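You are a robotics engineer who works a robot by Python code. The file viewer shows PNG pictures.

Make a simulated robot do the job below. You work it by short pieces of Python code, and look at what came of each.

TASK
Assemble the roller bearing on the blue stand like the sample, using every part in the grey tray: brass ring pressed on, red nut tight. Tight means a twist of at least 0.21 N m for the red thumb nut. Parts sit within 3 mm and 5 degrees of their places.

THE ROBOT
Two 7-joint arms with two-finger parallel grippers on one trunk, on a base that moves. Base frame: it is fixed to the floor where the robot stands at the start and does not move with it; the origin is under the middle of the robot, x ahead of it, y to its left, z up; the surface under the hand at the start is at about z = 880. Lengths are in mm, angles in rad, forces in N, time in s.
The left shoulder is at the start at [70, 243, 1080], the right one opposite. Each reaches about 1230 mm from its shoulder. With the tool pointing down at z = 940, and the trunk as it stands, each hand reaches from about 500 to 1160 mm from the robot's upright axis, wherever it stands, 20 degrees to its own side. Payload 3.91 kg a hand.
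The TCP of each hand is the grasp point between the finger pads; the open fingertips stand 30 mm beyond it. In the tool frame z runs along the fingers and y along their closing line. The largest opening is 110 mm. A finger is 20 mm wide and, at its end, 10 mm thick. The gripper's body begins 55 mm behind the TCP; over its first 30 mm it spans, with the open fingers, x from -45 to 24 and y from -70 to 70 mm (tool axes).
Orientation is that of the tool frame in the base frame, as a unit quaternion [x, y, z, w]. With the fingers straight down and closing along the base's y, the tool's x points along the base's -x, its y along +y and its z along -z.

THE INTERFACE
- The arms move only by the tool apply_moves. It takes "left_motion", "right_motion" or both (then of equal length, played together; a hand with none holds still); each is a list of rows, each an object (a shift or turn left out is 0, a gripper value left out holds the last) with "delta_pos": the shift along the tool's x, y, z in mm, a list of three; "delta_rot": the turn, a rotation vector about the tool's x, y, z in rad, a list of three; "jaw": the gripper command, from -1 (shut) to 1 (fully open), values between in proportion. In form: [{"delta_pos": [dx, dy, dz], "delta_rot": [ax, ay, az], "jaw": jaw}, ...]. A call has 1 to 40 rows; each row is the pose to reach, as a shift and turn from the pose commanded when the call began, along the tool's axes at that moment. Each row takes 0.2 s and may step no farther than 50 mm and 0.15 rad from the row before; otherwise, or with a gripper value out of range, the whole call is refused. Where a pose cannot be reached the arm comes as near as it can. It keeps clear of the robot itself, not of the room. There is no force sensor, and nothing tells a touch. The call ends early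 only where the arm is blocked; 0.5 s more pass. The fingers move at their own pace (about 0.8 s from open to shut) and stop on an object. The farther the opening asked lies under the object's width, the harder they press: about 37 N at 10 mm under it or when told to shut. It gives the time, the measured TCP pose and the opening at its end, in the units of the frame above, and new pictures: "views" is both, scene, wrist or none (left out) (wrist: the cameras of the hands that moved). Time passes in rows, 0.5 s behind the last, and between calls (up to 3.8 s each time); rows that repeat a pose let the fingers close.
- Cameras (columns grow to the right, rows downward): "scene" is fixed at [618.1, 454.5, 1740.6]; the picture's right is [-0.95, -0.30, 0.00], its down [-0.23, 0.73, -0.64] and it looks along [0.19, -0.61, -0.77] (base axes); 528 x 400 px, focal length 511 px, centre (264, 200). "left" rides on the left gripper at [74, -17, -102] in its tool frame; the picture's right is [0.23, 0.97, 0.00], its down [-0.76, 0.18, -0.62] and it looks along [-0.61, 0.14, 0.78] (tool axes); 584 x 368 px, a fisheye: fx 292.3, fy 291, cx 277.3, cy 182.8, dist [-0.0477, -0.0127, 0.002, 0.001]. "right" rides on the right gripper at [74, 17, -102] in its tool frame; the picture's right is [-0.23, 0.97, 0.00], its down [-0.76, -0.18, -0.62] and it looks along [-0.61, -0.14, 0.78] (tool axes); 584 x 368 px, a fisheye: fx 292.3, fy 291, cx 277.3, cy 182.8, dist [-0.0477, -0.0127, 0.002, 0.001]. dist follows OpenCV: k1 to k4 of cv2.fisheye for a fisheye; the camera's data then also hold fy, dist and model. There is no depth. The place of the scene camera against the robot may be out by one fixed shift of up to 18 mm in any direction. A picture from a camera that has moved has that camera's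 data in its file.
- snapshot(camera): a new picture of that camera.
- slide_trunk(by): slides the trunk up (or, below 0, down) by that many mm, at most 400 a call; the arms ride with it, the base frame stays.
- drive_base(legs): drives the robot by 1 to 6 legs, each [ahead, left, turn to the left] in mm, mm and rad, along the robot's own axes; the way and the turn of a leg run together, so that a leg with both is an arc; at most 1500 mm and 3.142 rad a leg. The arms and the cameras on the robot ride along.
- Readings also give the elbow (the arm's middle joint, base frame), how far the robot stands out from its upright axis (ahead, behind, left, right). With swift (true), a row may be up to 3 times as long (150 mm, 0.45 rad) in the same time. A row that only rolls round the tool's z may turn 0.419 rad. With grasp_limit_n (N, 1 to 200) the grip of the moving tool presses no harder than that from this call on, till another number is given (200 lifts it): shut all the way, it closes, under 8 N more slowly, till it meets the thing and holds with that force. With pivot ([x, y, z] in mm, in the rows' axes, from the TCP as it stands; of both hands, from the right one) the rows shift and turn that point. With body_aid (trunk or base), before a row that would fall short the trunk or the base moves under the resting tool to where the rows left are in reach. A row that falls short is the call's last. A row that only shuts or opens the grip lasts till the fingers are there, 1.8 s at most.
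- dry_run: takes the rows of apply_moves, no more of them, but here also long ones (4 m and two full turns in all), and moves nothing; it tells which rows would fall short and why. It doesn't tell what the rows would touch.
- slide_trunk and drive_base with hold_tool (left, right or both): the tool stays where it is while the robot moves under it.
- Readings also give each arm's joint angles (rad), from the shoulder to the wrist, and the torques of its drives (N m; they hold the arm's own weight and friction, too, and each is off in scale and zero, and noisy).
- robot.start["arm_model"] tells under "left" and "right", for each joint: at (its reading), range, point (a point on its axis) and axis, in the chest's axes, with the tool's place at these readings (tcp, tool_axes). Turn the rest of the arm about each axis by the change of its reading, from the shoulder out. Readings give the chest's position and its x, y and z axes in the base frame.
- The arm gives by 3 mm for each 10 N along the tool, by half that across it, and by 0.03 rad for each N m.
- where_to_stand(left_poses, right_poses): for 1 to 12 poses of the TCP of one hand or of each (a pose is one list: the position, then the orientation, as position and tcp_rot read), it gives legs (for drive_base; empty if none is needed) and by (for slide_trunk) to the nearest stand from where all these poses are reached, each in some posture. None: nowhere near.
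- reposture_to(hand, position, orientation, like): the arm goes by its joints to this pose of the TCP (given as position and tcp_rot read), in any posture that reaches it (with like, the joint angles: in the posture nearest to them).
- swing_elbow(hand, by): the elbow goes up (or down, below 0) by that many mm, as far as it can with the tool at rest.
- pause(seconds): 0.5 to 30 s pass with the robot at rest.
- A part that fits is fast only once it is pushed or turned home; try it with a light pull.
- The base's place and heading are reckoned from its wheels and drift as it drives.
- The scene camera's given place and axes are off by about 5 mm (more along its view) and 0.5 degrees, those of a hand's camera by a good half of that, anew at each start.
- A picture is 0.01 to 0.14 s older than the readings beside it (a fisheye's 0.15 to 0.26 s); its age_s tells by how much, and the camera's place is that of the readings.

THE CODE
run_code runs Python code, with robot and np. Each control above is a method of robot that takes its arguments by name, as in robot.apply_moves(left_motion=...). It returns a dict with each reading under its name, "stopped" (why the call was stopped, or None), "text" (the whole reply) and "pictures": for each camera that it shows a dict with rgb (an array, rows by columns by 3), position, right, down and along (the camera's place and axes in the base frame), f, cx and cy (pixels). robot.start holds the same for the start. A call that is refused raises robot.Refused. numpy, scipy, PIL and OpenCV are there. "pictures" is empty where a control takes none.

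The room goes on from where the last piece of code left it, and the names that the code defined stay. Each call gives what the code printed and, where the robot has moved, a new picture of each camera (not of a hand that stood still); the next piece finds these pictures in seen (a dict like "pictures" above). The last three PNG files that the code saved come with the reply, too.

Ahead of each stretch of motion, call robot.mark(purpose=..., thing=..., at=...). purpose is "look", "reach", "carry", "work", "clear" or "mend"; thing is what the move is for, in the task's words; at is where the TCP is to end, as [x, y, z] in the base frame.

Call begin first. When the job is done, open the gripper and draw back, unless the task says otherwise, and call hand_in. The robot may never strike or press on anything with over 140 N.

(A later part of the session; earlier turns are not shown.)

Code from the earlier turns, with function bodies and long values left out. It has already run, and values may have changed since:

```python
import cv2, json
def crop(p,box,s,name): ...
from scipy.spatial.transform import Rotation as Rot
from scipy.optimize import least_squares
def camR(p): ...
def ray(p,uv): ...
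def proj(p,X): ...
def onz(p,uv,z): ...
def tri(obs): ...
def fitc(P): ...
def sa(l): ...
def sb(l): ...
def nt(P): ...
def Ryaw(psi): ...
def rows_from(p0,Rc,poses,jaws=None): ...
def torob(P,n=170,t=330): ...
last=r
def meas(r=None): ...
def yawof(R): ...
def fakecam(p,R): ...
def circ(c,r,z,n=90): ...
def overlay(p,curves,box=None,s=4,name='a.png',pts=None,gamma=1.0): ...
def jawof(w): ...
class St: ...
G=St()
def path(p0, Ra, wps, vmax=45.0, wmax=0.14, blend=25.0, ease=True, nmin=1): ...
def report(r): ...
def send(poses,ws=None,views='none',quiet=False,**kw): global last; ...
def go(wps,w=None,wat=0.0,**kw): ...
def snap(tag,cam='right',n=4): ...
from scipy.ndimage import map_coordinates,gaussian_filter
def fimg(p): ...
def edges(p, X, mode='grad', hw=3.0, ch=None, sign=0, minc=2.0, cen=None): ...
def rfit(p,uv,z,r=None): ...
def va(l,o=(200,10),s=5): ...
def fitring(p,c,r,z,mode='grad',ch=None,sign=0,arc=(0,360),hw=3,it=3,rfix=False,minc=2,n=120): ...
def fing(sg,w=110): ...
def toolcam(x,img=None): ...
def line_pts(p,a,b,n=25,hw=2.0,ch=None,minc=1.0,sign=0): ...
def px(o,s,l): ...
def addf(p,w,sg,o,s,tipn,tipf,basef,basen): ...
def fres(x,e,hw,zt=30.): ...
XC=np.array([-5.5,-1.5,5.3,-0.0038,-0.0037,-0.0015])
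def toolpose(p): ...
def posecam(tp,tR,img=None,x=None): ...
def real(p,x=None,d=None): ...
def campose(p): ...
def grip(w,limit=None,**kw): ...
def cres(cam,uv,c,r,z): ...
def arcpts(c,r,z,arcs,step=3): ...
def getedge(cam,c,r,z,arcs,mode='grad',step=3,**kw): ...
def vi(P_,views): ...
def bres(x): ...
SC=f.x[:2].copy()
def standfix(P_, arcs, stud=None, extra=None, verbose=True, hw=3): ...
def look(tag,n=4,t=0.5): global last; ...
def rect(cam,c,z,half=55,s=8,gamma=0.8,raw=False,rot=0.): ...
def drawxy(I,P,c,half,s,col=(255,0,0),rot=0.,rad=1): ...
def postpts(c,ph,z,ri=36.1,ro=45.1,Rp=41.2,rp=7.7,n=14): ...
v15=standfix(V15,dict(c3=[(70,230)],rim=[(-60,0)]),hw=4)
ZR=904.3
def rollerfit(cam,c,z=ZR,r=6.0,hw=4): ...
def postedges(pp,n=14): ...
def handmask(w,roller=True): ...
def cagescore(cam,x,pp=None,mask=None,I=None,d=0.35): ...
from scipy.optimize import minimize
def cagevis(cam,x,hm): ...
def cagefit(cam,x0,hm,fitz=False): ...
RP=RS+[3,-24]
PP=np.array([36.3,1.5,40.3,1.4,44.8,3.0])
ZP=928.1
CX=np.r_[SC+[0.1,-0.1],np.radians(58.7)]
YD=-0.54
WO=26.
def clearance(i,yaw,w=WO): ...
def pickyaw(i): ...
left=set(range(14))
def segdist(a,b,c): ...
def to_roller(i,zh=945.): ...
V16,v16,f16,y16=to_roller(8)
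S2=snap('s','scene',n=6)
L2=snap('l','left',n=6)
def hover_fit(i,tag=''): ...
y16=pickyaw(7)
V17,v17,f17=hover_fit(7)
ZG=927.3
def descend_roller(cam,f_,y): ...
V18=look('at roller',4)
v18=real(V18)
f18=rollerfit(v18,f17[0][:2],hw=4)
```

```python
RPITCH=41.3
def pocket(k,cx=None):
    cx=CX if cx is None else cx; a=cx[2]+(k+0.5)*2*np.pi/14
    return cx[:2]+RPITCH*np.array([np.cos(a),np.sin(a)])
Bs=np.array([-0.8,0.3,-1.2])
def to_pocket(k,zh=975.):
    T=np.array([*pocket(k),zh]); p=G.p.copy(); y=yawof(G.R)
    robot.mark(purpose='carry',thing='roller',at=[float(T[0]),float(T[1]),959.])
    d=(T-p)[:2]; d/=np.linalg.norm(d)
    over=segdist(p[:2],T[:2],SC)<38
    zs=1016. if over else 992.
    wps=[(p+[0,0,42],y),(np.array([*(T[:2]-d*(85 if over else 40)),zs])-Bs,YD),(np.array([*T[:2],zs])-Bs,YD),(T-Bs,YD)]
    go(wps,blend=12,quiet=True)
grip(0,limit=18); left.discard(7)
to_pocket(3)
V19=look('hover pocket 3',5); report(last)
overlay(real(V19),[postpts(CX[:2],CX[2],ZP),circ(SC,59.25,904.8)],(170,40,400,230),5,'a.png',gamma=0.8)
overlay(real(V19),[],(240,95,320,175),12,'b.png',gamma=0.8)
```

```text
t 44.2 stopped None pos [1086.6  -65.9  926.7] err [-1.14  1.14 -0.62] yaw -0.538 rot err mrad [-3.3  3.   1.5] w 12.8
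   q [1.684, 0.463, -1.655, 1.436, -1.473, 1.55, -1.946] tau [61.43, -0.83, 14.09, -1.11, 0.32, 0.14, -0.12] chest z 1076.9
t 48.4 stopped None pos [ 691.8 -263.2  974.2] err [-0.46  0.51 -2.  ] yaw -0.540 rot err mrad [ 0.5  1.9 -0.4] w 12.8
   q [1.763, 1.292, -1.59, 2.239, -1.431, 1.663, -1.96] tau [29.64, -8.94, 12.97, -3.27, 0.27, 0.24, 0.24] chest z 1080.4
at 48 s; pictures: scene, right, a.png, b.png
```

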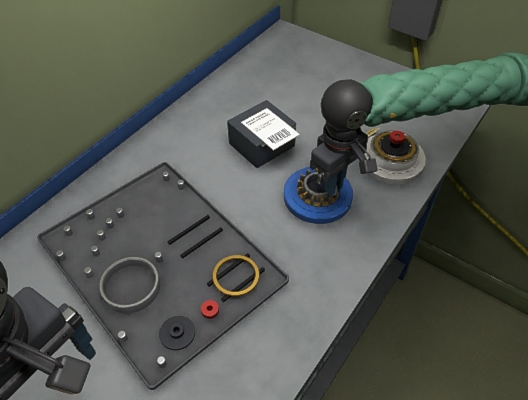

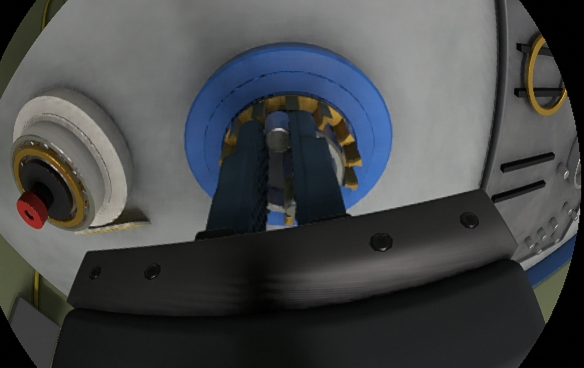

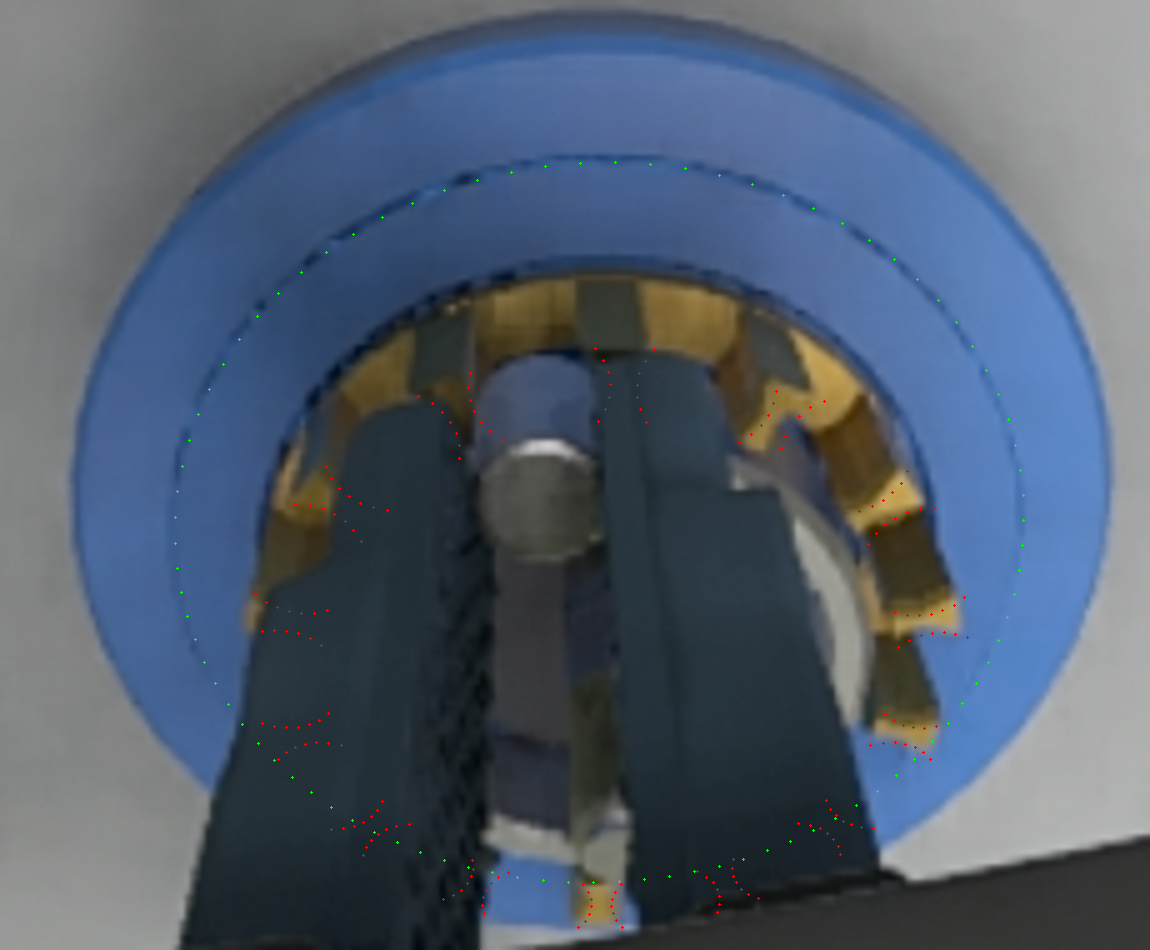

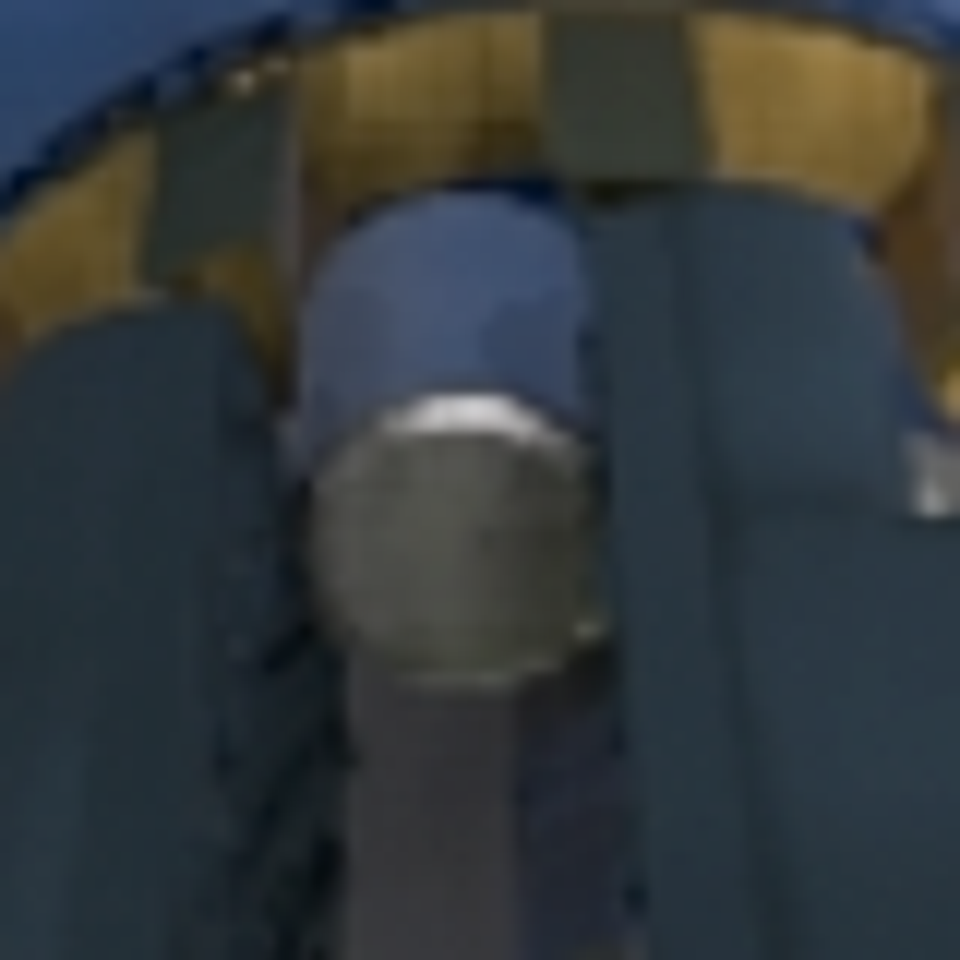

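```python
HO=3.6; ZB=907.6
def cagemodel(ho=None,ro=45.05,rb=45.1):
    ho=HO if ho is None else ho
    P,N=postedges(PP); X=np.c_[P,np.full(len(P),ZP)]; D=np.c_[N,np.zeros(len(N))]; F=np.tile([0,0,1.],(len(P),1))
    X2=[];D2=[];F2=[]
    for k in range(14):
        a=2*np.pi*k/14; er=np.array([np.cos(a),np.sin(a),0]); et=np.array([-np.sin(a),np.cos(a),0])
        for sg in(1,-1):
            for z in np.linspace(910,924,6): X2.append(er*np.sqrt(ro**2-ho**2)+sg*ho*et+[0,0,z]);D2.append(et);F2.append(er)
        for da in np.radians([8,10.4,12.86,15.3,17.7]):
            e=np.array([np.cos(a+da),np.sin(a+da),0]); X2.append(e*rb+[0,0,ZB]);D2.append(e);F2.append(e)
    return np.vstack([X,X2]),np.vstack([D,D2]),np.vstack([F,F2])
CM=cagemodel()
def place(M_,x):
    Rz=Rot.from_euler('z',x[2]).as_matrix(); return M_[0]@Rz.T+[x[0],x[1],x[3] if len(x)>3 else 0],M_[1]@Rz.T,M_[2]@Rz.T
def visible(cam,X,F,hm):
    v=cam['position']-X; v/=np.linalg.norm(v,axis=1)[:,None]
    uv=np.round(proj(cam,X)).astype(int)
    m=hm.astype(np.uint8).copy(); cv2.fillConvexPoly(m,cv2.convexHull(np.round(proj(cam,np.vstack([circ(SC,6,925,12),circ(SC,6,962,12)]))).astype(np.int32)),1)
    ok=(uv[:,0]>3)&(uv[:,0]<580)&(uv[:,1]>3)&(uv[:,1]<365)&(np.sum(v*F,1)>0.08)
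    ok[ok]&=m[uv[ok,1],uv[ok,0]]==0
    return ok
def escore(cam,X,D,I,d):
    a=proj(cam,X+D*d);b=proj(cam,X-D*d)
    g=np.array([map_coordinates(I[...,k],a[:,::-1].T,order=1,mode='nearest')-map_coordinates(I[...,k],b[:,::-1].T,order=1,mode='nearest') for k in range(3)])
    return np.mean(np.sqrt(np.linalg.norm(g,axis=0)+2))
def cagefit(cam,x0,hm,fitz=False,M_=None,rng=1.5):
    M_=CM if M_ is None else M_
    I=gaussian_filter(fimg(cam),(0.5,0.5,0)); I2=gaussian_filter(fimg(cam),(1,1,0)); x0=np.array(x0[:3],float)
    X,D,F=place(M_,x0); ok=visible(cam,X,F,hm); Mv=[m[ok] for m in M_]
    def sc(x,I,d): X,D,F=place(Mv,x); return escore(cam,X,D,I,d)
    cand=[x0+[dx,dy,dt] for dx in np.linspace(-rng,rng,5) for dy in np.linspace(-rng,rng,5) for dt in np.linspace(-.05,.05,7)]
    s_=[sc(c,I2,0.6) for c in cand]; res=[]
    sca=np.array([1,1,1/41.,2])[:3+fitz]
    for j in np.argsort(s_)[-3:]:
        xb=np.r_[cand[j],0][:3+fitz]
        g=minimize(lambda u:-sc(xb+u*sca,I,0.35),np.zeros(len(xb)),method='Nelder-Mead',options=dict(initial_simplex=np.vstack([np.zeros(len(xb)),0.4*np.eye(len(xb))]),xatol=0.02,fatol=1e-4))
        res.append((g.fun,xb+g.x*sca))
    fb,xb=min(res,key=lambda t:t[0])
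    return xb,-fb,int(ok.sum())
hm=handmask(104,False)
for ho in(3.2,3.5,3.8,4.1): x,s_,n_=cagefit(v15,CX,hm,False,cagemodel(ho)); print(ho,x[:2]-SC,np.degrees(x[2]),s_,n_)
def autoarcs(cam,hm,r,z,face):
    a=np.arange(0,360,3); X=np.c_[SC[0]+r*np.cos(np.radians(a)),SC[1]+r*np.sin(np.radians(a)),np.full(len(a),z)]
    v=cam['position']-X; v/=np.linalg.norm(v,axis=1)[:,None]; dot=v[:,0]*np.cos(np.radians(a))+v[:,1]*np.sin(np.radians(a))
    ok=visible(cam,X,np.tile([0,0,1.],(len(a),1)),cv2.dilate(hm.astype(np.uint8),np.ones((7,7),np.uint8))>0)&(dot>face[0])&(dot<face[1])
    arcs=[];st=None
    for i,o_ in enumerate(np.r_[ok,False]):
        if o_ and st is None: st=i
        if not o_ and st is not None:
            if i-st>=3: arcs.append((a[st],a[i-1]+1))
            st=None
    return arcs
def fixstand(P_,hm,hw=4,verbose=True):
    cam=real(P_)
    arcs={'c3':autoarcs(cam,hm,59.25,904.8,(-0.3,1)),'rim':autoarcs(cam,hm,74.3,901.7,(-1,-0.3))}
    return standfix(P_,{k:v for k,v in arcs.items() if v},hw=hw,verbose=verbose)
HM=handmask(13)
v19=fixstand(V19,HM); print(v19['tp'])
x,s_,n_=cagefit(v19,CX,HM); print(x[:2]-SC,np.degrees(x[2]),s_,n_)
x4,s_,n_=cagefit(v19,CX,HM,True); print(x4[:2]-SC,np.degrees(x4[2]),x4[3],s_,n_)
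X,D,F=place(CM,x); ok=visible(v19,X,F,HM)
overlay(v19,[X[ok]],(190,70,380,230),6,'a.png',gamma=0.8)
tc19=toolcam(XC,V19)
overlay(tc19,[circ((0,0),6,22.2,30),circ((0,0),7,23.2,30),circ((0,0),7,41.2,30)],(245,100,310,160),15,'b.png',gamma=0.8)
```

```text
3.2 [ 0.24 -0.3 ] 58.9116766663313 6.3265204429626465 468
3.5 [ 0.23 -0.31] 58.95875662736085 6.392516613006592 468
3.8 [ 0.23 -0.32] 58.97736088182013 6.433316707611084 468
4.1 [ 0.24 -0.34] 58.945863630284784 6.436007976531982 468
  standfix [ 0.69  0.16  0.47  0.69 -0.14  0.1 ] n [59, 18] med 0.15
[ 692.86 -263.68  974.58]
[ 0.19 -0.43] 58.9146376821453 5.702982425689697 122
[-0.16 -0.2 ] 58.958775233174556 1.1231364166003657 5.771203517913818 122
at 48 s; pictures: a.png, b.png
```

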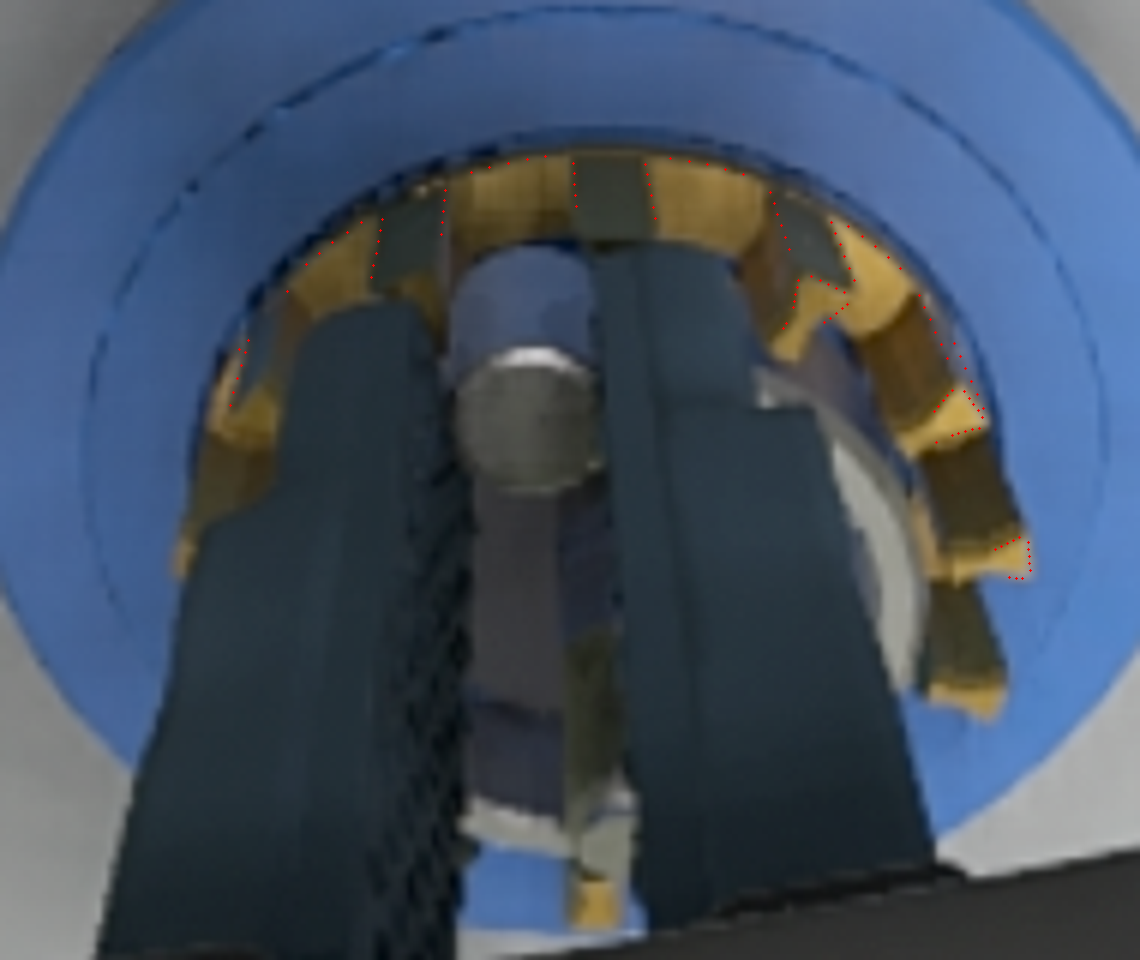

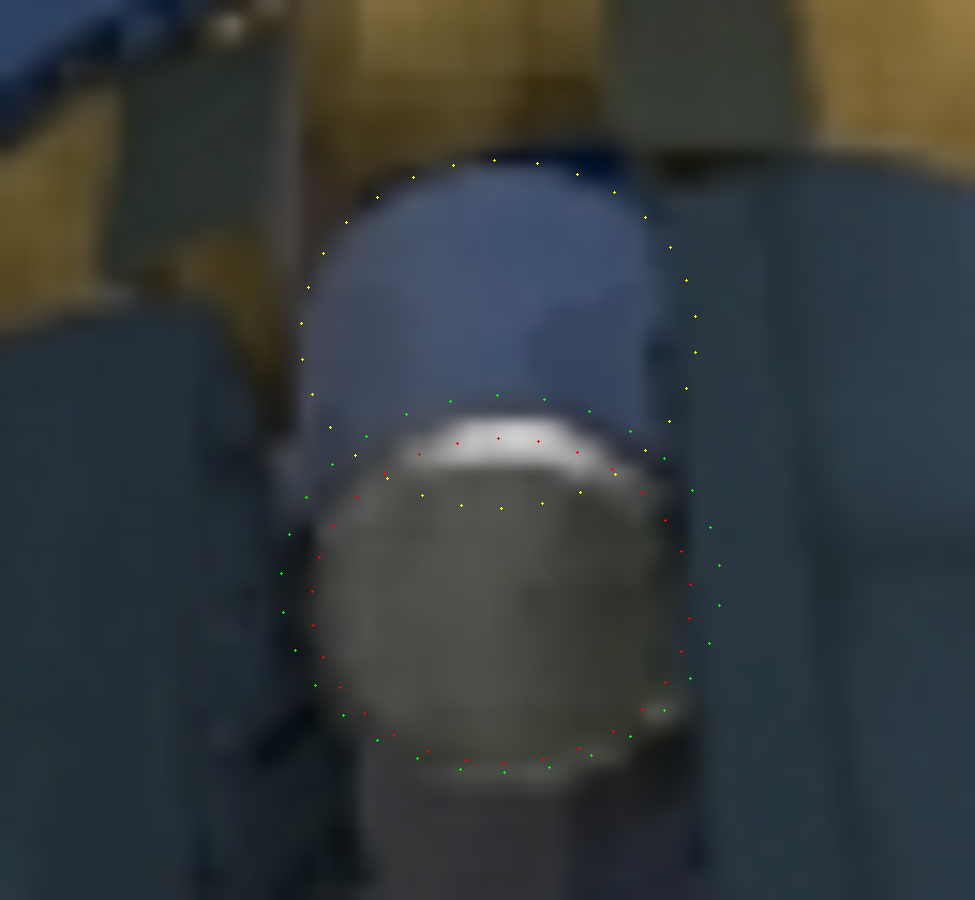

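```python
HO=3.9; CM=cagemodel(); CX=np.r_[SC+[0.2,-0.33],np.radians(58.95)]
def inhand(P_,zt):
    c=toolcam(XC,P_); x=0.
    for it in range(2):
        a=np.radians(np.linspace(-30,30,13)); X=np.c_[x+6.35*np.cos(a),6.35*np.sin(a),np.full(13,zt+0.55)]
        uv,idx=edges(c,X,'bright',hw=6 if it==0 else 2,minc=3,cen=[x,0,zt])
        Q=onz(c,uv,zt+0.55); xs=Q[:,0]-np.sqrt(np.maximum(6.35**2-Q[:,1]**2,0)); x=float(np.median(xs))
    a=np.radians(np.linspace(-40,40,13)); X=np.c_[x+7*np.cos(a),7*np.sin(a),np.full(13,zt+20)]
    uv,idx=edges(c,X,'grad',hw=3,minc=1.5,cen=[x,0,zt+20]); Q=onz(c,uv,zt+20) if len(uv) else np.zeros((1,3))
    xb=np.median(Q[:,0]-np.sqrt(np.maximum(49-Q[:,1]**2,0)))
    return x+0.1,float(xb),len(xs),float(np.std(xs))
print(inhand(V18,22.2),inhand(V19,22.2))
ZREL=959.3
def insert(cam,cx,k,xr):
    Xr=cam['tp']+cam['tR']@np.array([xr,0,40.]); d=pocket(k,cx)-Xr[:2]; dz=ZREL-cam['tp'][2]
    print('  correction',d,round(dz,1))
    p=G.p+[d[0],d[1],0]
    send([(p+[0,0,-0.5],G.R),(p+[0,0,-3],G.R),(p+[0,0,dz*0.45],G.R),(p+[0,0,dz*0.75],G.R),(p+[0,0,dz],G.R)],quiet=True)
insert(v19,x,3,inhand(V19,22.2)[0])
V20=look('inserted 3',4); report(last)
v20=fixstand(V20,HM); x20,s_,n_=cagefit(v20,CX,HM); print(v20['tp'],x20[:2]-SC,np.degrees(x20[2]),s_,n_,inhand(V20,22.2))
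print('roller-pocket',(v20['tp']+v20['tR']@np.array([inhand(V20,22.2)[0],0,40.]))[:2]-pocket(3,x20))
X,D,F=place(CM,x20); ok=visible(v20,X,F,HM)
overlay(v20,[X[ok]],(190,70,380,230),6,'a.png',gamma=0.8)
```

```text
(-0.18982004589590815, -0.19891737646746144, 13, 0.1905701097587754) (-0.7089296729101889, -0.7643034562683679, 13, 0.20696240995744242)
  correction [-1.97  0.1 ] -15.3
t 51.1 stopped None pos [ 689.4 -263.5  958.5] err [-0.89  0.11 -2.42] yaw -0.538 rot err mrad [-1.6 -5.8  1.5] w 12.8
   q [1.742, 1.3, -1.595, 2.251, -1.456, 1.646, -1.96] tau [30.5, -6.1, 11.2, -2.07, 0.68, 0.48, 0.26] chest z 1080.3
  standfix [ 0.48 -0.1   0.94  0.47 -0.02  0.03] n [56, 18] med 0.16
[ 690.27 -263.72  960.33] [-0.09  0.04] 60.120630742171606 6.45377779006958 58 (-1.5049662745513772, -1.259825029065465, 13, 0.111657137841195)
roller-pocket [ 0.99 -0.36]
at 51 s; pictures: scene, right, a.png
```

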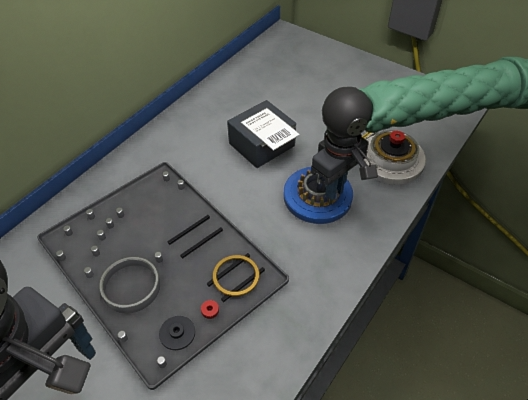

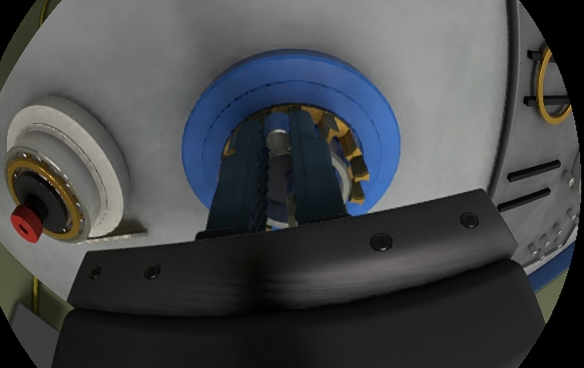

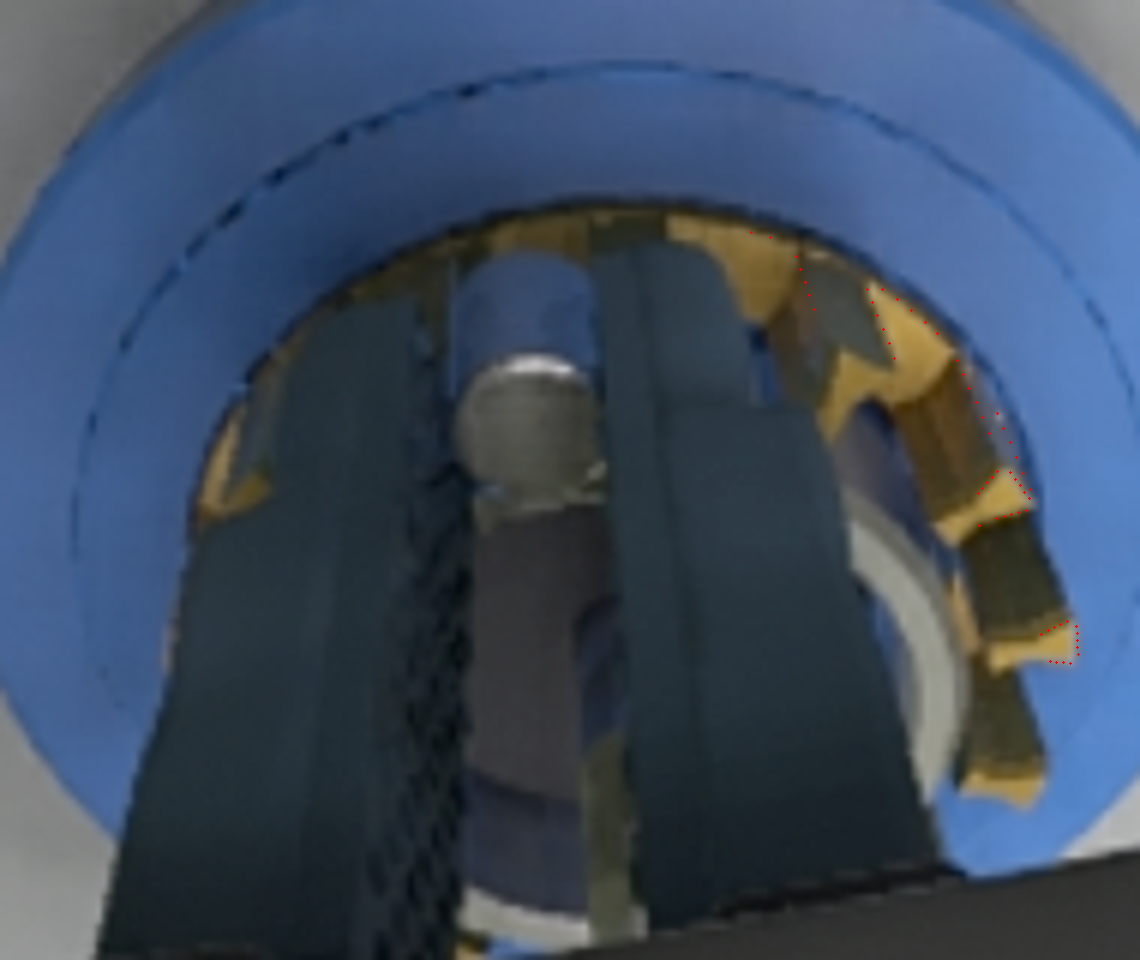

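```python
robot.mark(purpose='clear',thing='roller',at=[*map(float,G.p[:2]),990.])
grip(WO)
V21=look('released 3',4); HO26=handmask(26,False)
v21=fixstand(V21,HO26); x21,s_,n_=cagefit(v21,x20,HO26); print(v21['tp'],x21[:2]-SC,np.degrees(x21[2]),s_,n_)
overlay(v21,[circ(pocket(3,x21),6,928,24)],(210,70,350,200),8,'a.png',gamma=0.8)
```

```text
t 52.1 stopped None pos [ 690.4 -263.1  959.2] err [ 0.11  0.51 -1.72] yaw -0.538 rot err mrad [ 0.9 -4.4  1.5] w 26.1
   q [1.742, 1.3, -1.595, 2.251, -1.454, 1.644, -1.958] tau [29.95, -8.62, 11.51, -2.85, 0.3, 0.11, 0.16] chest z 1080.4
  standfix [-0.29  0.04  0.79  0.06  0.54 -0.03] n [50, 7] med 0.19
[ 689.74 -263.09  960.46] [-0.86 -0.2 ] 59.313633976212444 4.465300559997559 79
at 53 s; pictures: scene, right, a.png
```

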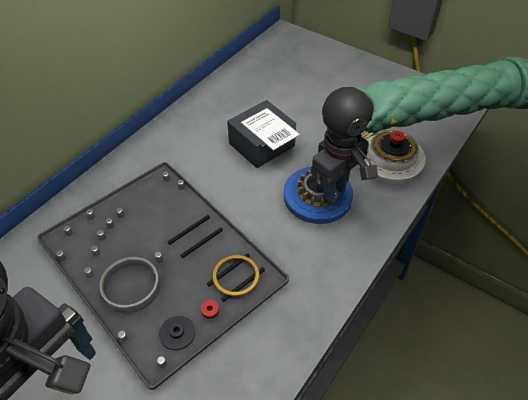

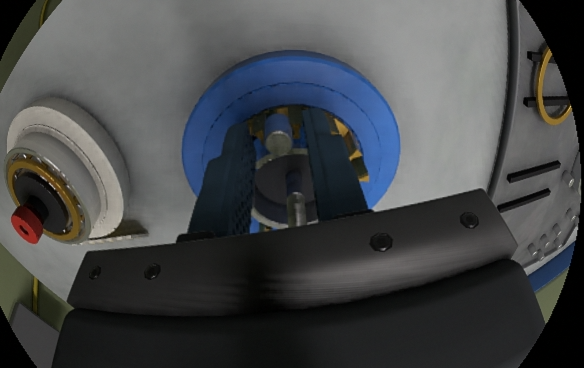

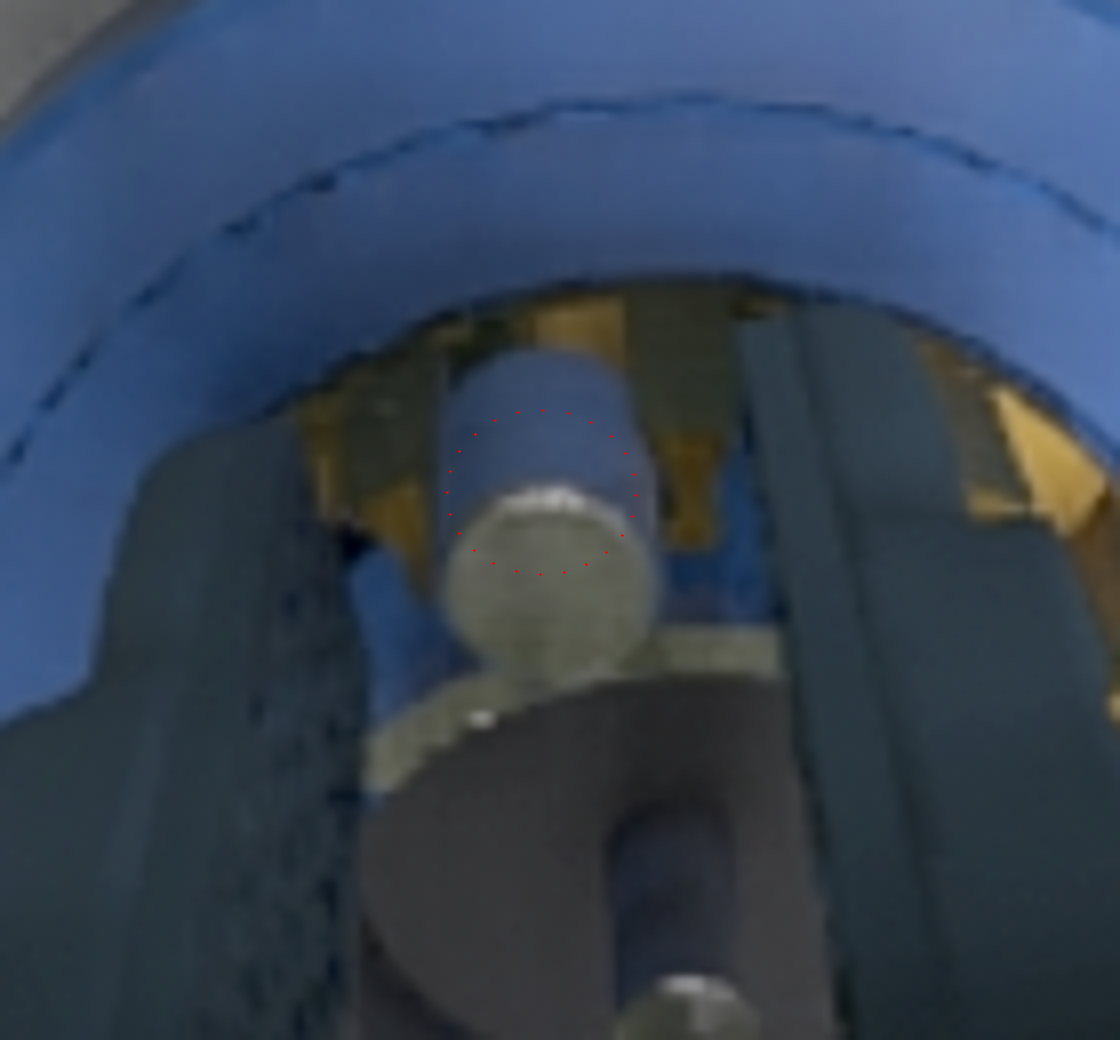

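```python
def topfit(cam,c,z0):
    # height of a roller's top standing at c, from its outline
    uv=fitring(cam,c,6.3,z0,sign=-1,hw=4,n=40,minc=2,it=2)[1]
    g=least_squares(lambda x:cres(cam,uv,c,x[0],x[1]),[6.3,z0],loss='cauchy',f_scale=0.5); return g.x,np.median(abs(g.fun))
print(topfit(v21,pocket(3,x20),939),inhand(V21,20.7))
pk=pocket(3,x20); d=pk-v21['tp'][:2]; print(d)
robot.mark(purpose='work',thing='roller',at=[*map(float,pk),958.])
p=G.p+[d[0],d[1],0]; z0=G.p[2]-v21['tp'][2]
send([(p+[0,0,8],G.R),(p+[0,0,16],G.R),(p+[0,0,16],G.R)],[WO,WO,0],quiet=True)
V22=look('above 3',4); report(last); HO0=handmask(0,False)
v22=fixstand(V22,HO0); x22,s_,n_=cagefit(v22,x20,HO0); print(v22['tp'],x22[:2]-SC,np.degrees(x22[2]),s_,n_)
overlay(v22,[circ(pocket(3,x22),6,940,24)],(210,70,350,200),8,'a.png',gamma=0.8)
```

```text
(array([  6.7 , 938.97]), np.float64(0.3637599387844527)) (-1.422375484627279, -1.3130033968036283, 13, 0.14674709111712314)
[ 1.01 -1.06]
t 55.4 stopped None pos [ 690.5 -264.6  975.6] err [-0.8   0.07 -1.32] yaw -0.538 rot err mrad [ 5.8 -1.6  1.5] w 0.0
   q [1.785, 1.297, -1.611, 2.241, -1.424, 1.658, -1.965] tau [30.22, -9.64, 12.0, -3.34, 0.41, 0.12, 0.16] chest z 1080.1
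  standfix [ 0.18  0.5   0.14  0.58 -0.03  0.12] n [62, 27] med 0.12
[ 691.01 -264.84  976.06] [-0.67 -0.06] 59.19935041806821 6.137576580047607 220
at 55 s; pictures: scene, right, a.png
```

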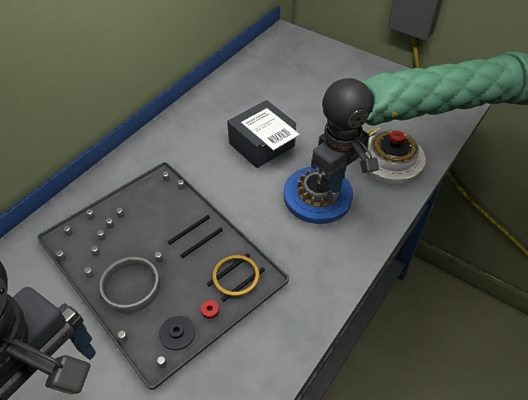

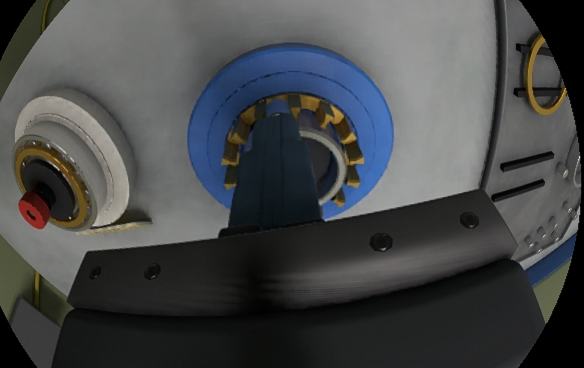

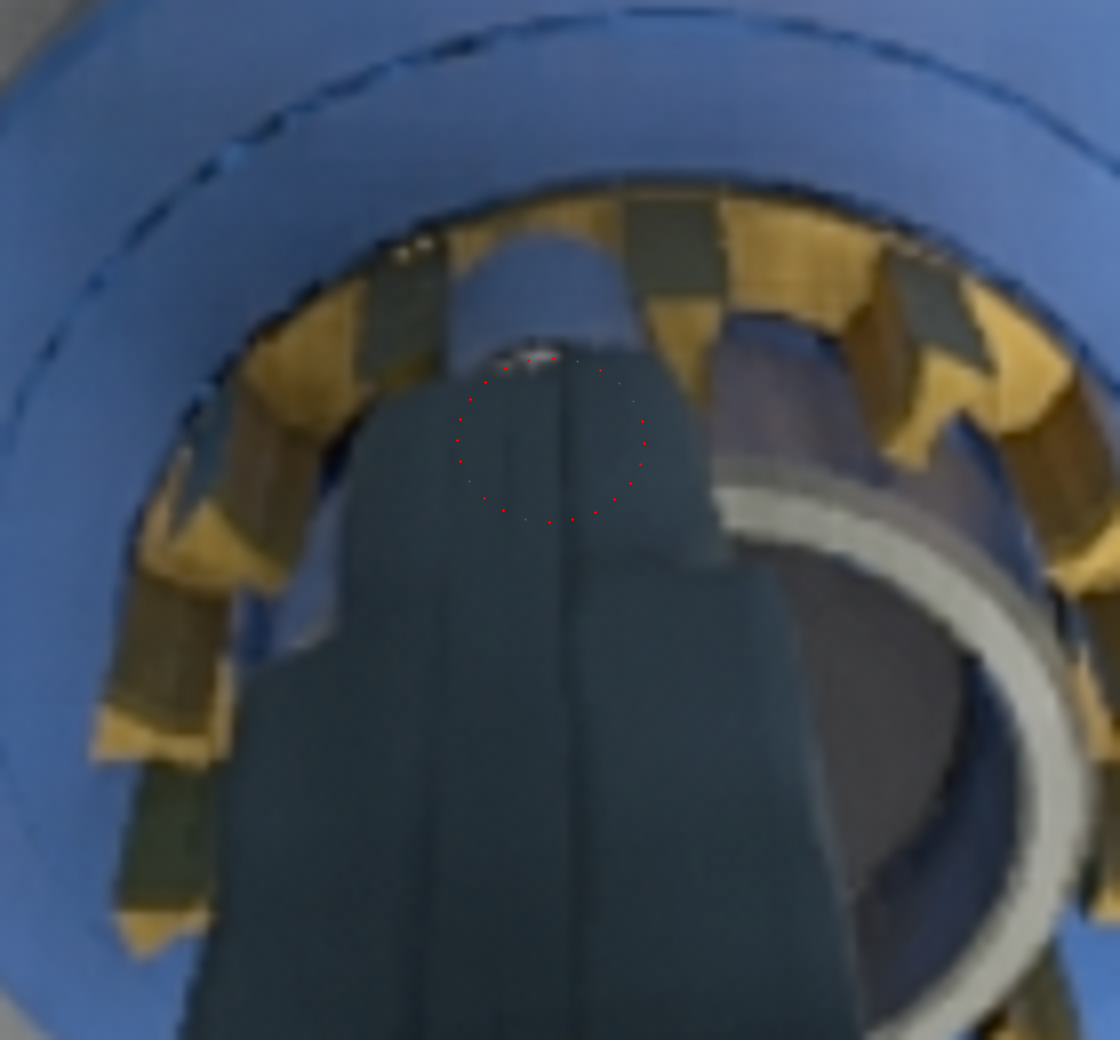

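```python
p=G.p.copy()
send([(p+[0,0,-z],G.R) for z in(4,7,10,13,16,18)],quiet=True)
V23=look('pressed 3',4); report(last)
v23=fixstand(V23,HO0,hw=5); x23,s_,n_=cagefit(v23,x22,HO0); print(v23['tp'],x23[:2]-SC,np.degrees(x23[2]),s_,n_)
overlay(v23,[circ(pocket(3,x23),7,909,24)],(210,70,350,200),8,'a.png',gamma=0.8)
```

```text
t 57.3 stopped None pos [ 689.9 -266.3  958.2] err [-1.4  -1.63 -0.72] yaw -0.538 rot err mrad [ 5.8 -1.6  1.5] w 0.0
   q [1.761, 1.3, -1.62, 2.246, -1.449, 1.637, -1.965] tau [28.63, -8.72, 10.66, -3.44, 0.23, 0.3, 0.11] chest z 1080.2
  standfix [0.65 1.22 0.67 0.69 0.05 0.21] n [57, 22] med 0.14
[ 690.81 -264.68  959.86] [-0.62 -0.07] 59.26019141186588 6.249207019805908 179
at 57 s; pictures: scene, right, a.png
```

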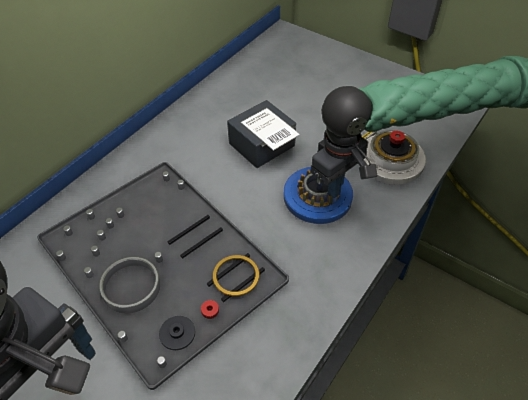

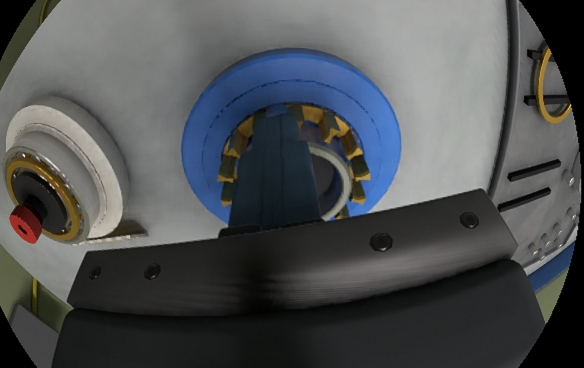

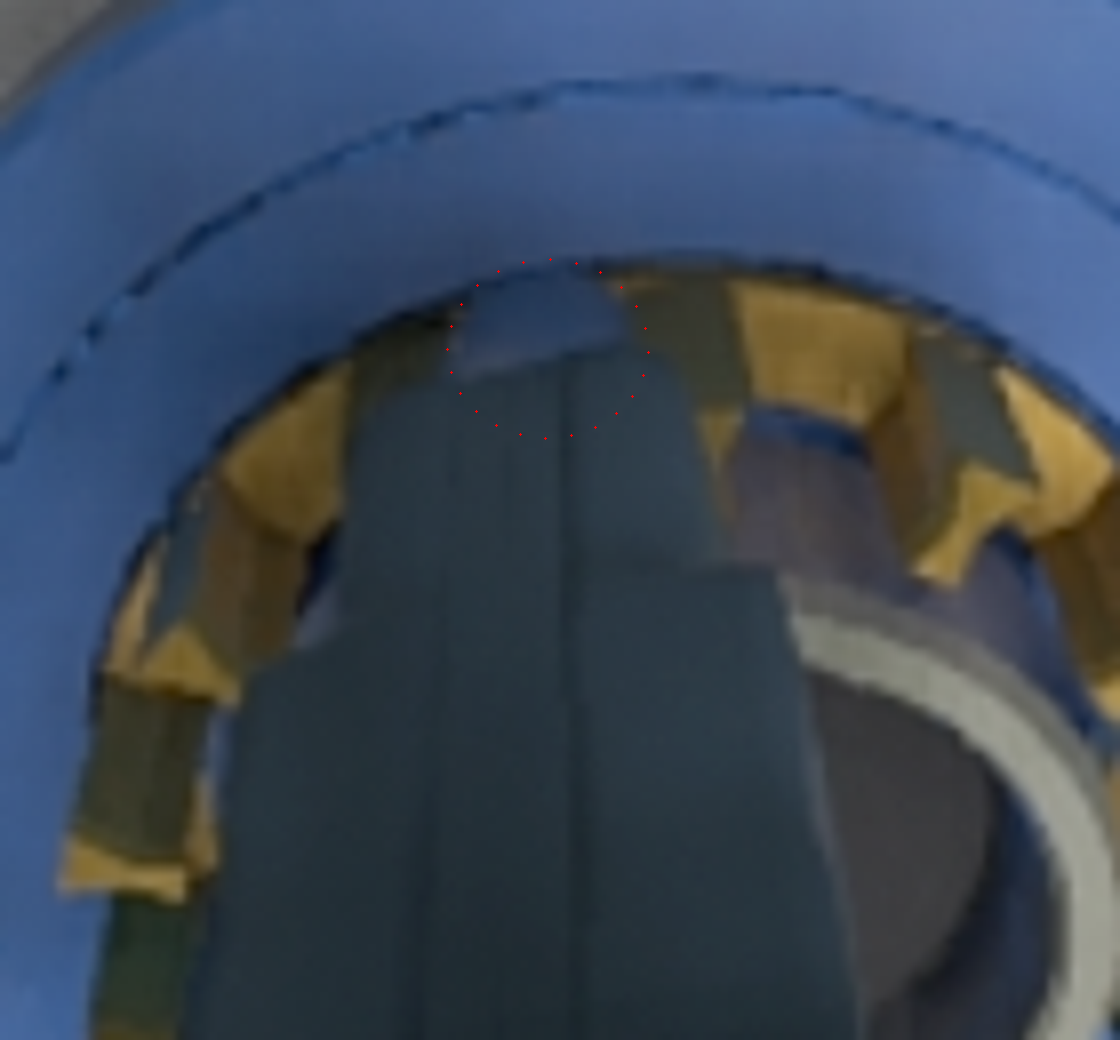

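```python
p=G.p.copy()
send([(p+[0,0,-2.5],G.R),(p+[0,0,-2.5],G.R)])
robot.mark(purpose='clear',thing='roller',at=[*map(float,G.p[:2]),990.])
send([(p+[0,0,z],G.R) for z in(6,18,30)],[0,WO,WO],quiet=True)
V24=look('after 3',5); report(last)
v24=fixstand(V24,HO26,hw=5); x24,s_,n_=cagefit(v24,x23,HO26); print(v24['tp'],x24[:2]-SC,np.degrees(x24[2]),s_,n_)
print(topfit(v24,pocket(3,x24),927))
overlay(v24,[circ(pocket(3,x24),5.7,928,24),circ(pocket(3,x24),7,908.7,24)],(230,60,330,160),10,'a.png',gamma=0.8)
```

```text
t 57.8 stopped None pos [ 689.8 -266.3  958.1] err [-1.5  -1.63  1.68] yaw -0.538 rot err mrad [ 3.3 -3.   1.5] w 0.0
   q [1.759, 1.302, -1.618, 2.246, -1.454, 1.635, -1.965] tau [24.08, -6.72, 8.49, -0.51, 0.51, 0.44, 0.24] chest z 1080.1
t 59.4 stopped None pos [ 690.  -264.5  986.2] err [-1.3   0.17 -2.72] yaw -0.540 rot err mrad [ 3.5  5.2 -0.4] w 26.1
   q [1.784, 1.292, -1.585, 2.236, -1.408, 1.682, -1.962] tau [30.1, -10.02, 10.73, -3.62, 0.28, 0.07, 0.12] chest z 1079.6
  standfix [ 0.87  0.05  0.46  0.21 -0.12  0.08] n [56, 13] med 0.12
[ 691.22 -264.8   987.16] [-0.66  0.04] 59.19581118358122 5.378085613250732 187
(array([  6.33, 928.88]), np.float64(0.2051656253212782))
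at 59 s; pictures: scene, right, a.png
```

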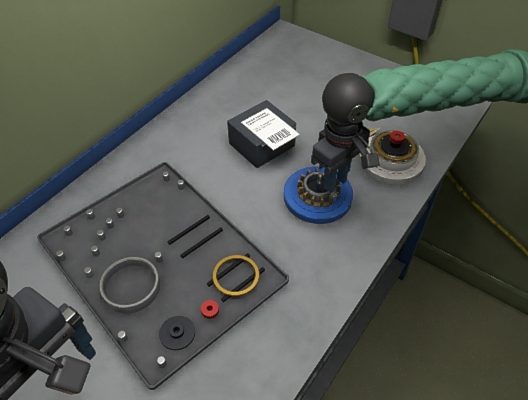

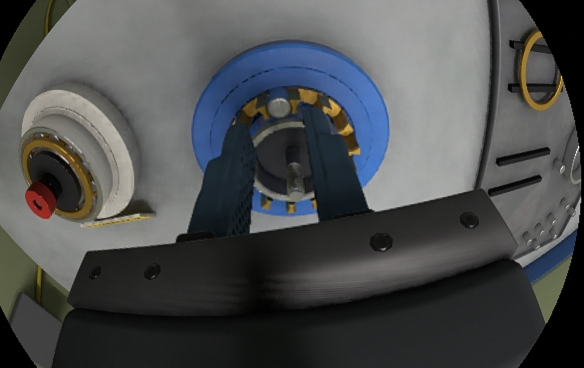

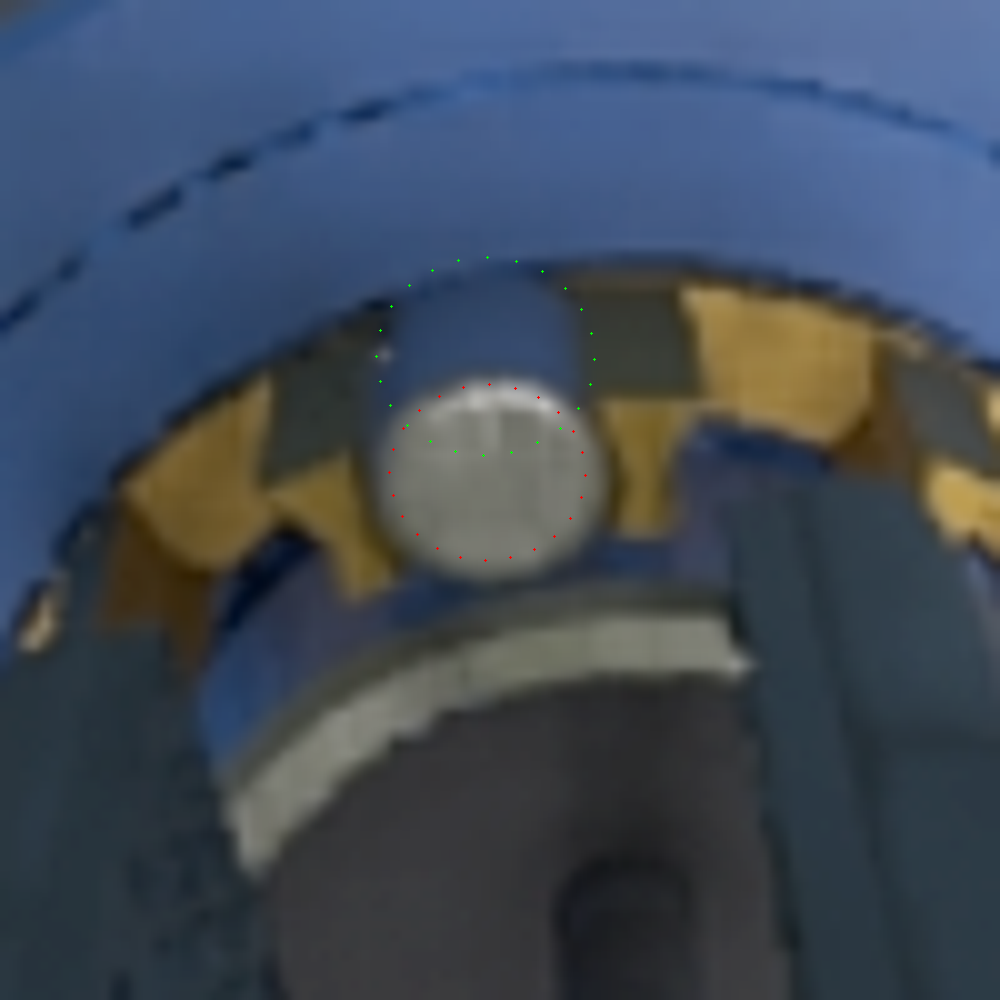

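```python
CX=x24.copy(); filled={3}
def cagemodel2():
    X,D,F=cagemodel(); keep=np.ones(len(X),bool); n0=420
    for k in range(14):
        b=n0+17*k
        if k in filled: keep[b:b+6]=False; keep[b+12:b+17]=False
        if (k-1)%14 in filled: keep[b+6:b+12]=False
    X,D,F=X[keep],D[keep],F[keep]
    return X,D,F
Bs=np.array([0.8,-0.2,-1.5]); Bo=np.array([0.,0.,-0.5])
def fetch(i):
    global ZT
    y=pickyaw(i); T=np.array([*RP[i],946.]); p=G.p.copy(); y0=yawof(G.R)
    robot.mark(purpose='reach',thing='roller',at=[*map(float,RP[i]),927.])
    d=(T-p)[:2]; d/=np.linalg.norm(d)
    over=segdist(p[:2],T[:2],SC)<38 and (SC-p[:2])@d>-5
    zs=1004. if over else 982.
    wps=[]
    if p[2]<zs-4: wps.append((np.array([*p[:2],zs]),y0))
    if over: wps.append((np.array([*(p[:2]+d*95),zs]),y0))
    wps+=[(np.array([*(T[:2]-d*20),972.])-Bo,y),(T-Bo,y)]
    go(wps,w=WO,wat=0.3,blend=12,quiet=True)
    P_,cam,f_=hover_fit(i)
    if np.linalg.norm(f_[0][:2]-cam['tp'][:2])>9 or not 5.8<f_[0][2]<7.1: raise RuntimeError('odd roller')
    descend_roller(cam,f_,y)
    grip(0,limit=18,quiet=True); left.discard(i)
    ZT=22.2+0.5*(last['right_position'][2]-926.7)+0.5*(ZG-926.5)
    print('  gripped w',last['right_width'],'z',last['right_position'][2],'ZT %.1f'%ZT)
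    if not 11.8<last['right_width']<14.2: raise RuntimeError('bad grip')
def measure(k,tag,hm=None,hw=4):
    hm=HM if hm is None else hm
    P_=look(tag,4); cam=fixstand(P_,hm,hw=hw,verbose=False); x,s_,n_=cagefit(cam,CX,hm,M_=cagemodel2())
    print(' ',tag,'tp',cam['tp'],'-cmd',cam['tp']-G.p,'-read',cam['tp']-toolpose(P_)[0],'cage',x[:2]-SC,'%.2f s %.1f n %d'%(np.degrees(x[2]),s_,n_))
    return P_,cam,x
def show(cam,x,k,name,hm=None,s=5,extra=[]):
    X,D,F=place(cagemodel2(),x); ok=visible(cam,X,F,HM if hm is None else hm)
    c=proj(cam,[*SC,920])[0]; box=(int(c[0]-115),max(int(c[1]-110),0),int(c[0]+115),min(int(c[1]+95),240))
    return overlay(cam,[X[ok]]+extra,box,s,name,gamma=0.8)
fetch(8)
to_pocket(8)
Pa,ca,xa=measure(8,'hover'); ih=inhand(Pa,ZT); print(ih)
print('off',pocket(8,xa)-(ca['tp']+ca['tR']@np.array([ih[0],0,40.]))[:2])
show(ca,xa,8,'a.png')
```

```text
roller 8 contrast 55 (array([987.86, -33.04,   6.64]), np.float64(0.13457009767411776), 40) hand [987.05 -34.01 946.68] cmd [989.14 -36.71 946.5 ]
  gripped w 13.0 z 926.9 ZT 22.7
  hover tp [ 730.09 -326.44  975.53] -cmd [-0.68 -0.99 -0.97] -read [ 0.36 -0.15 -0.16] cage [-0.67 -0.14] 59.24 s 8.4 n 269
(2.268261875150522, 2.1340852652749964, 13, 0.2570696517558558)
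off [ 3.55 -0.64]
at 70 s; pictures: scene, right, a.png
```

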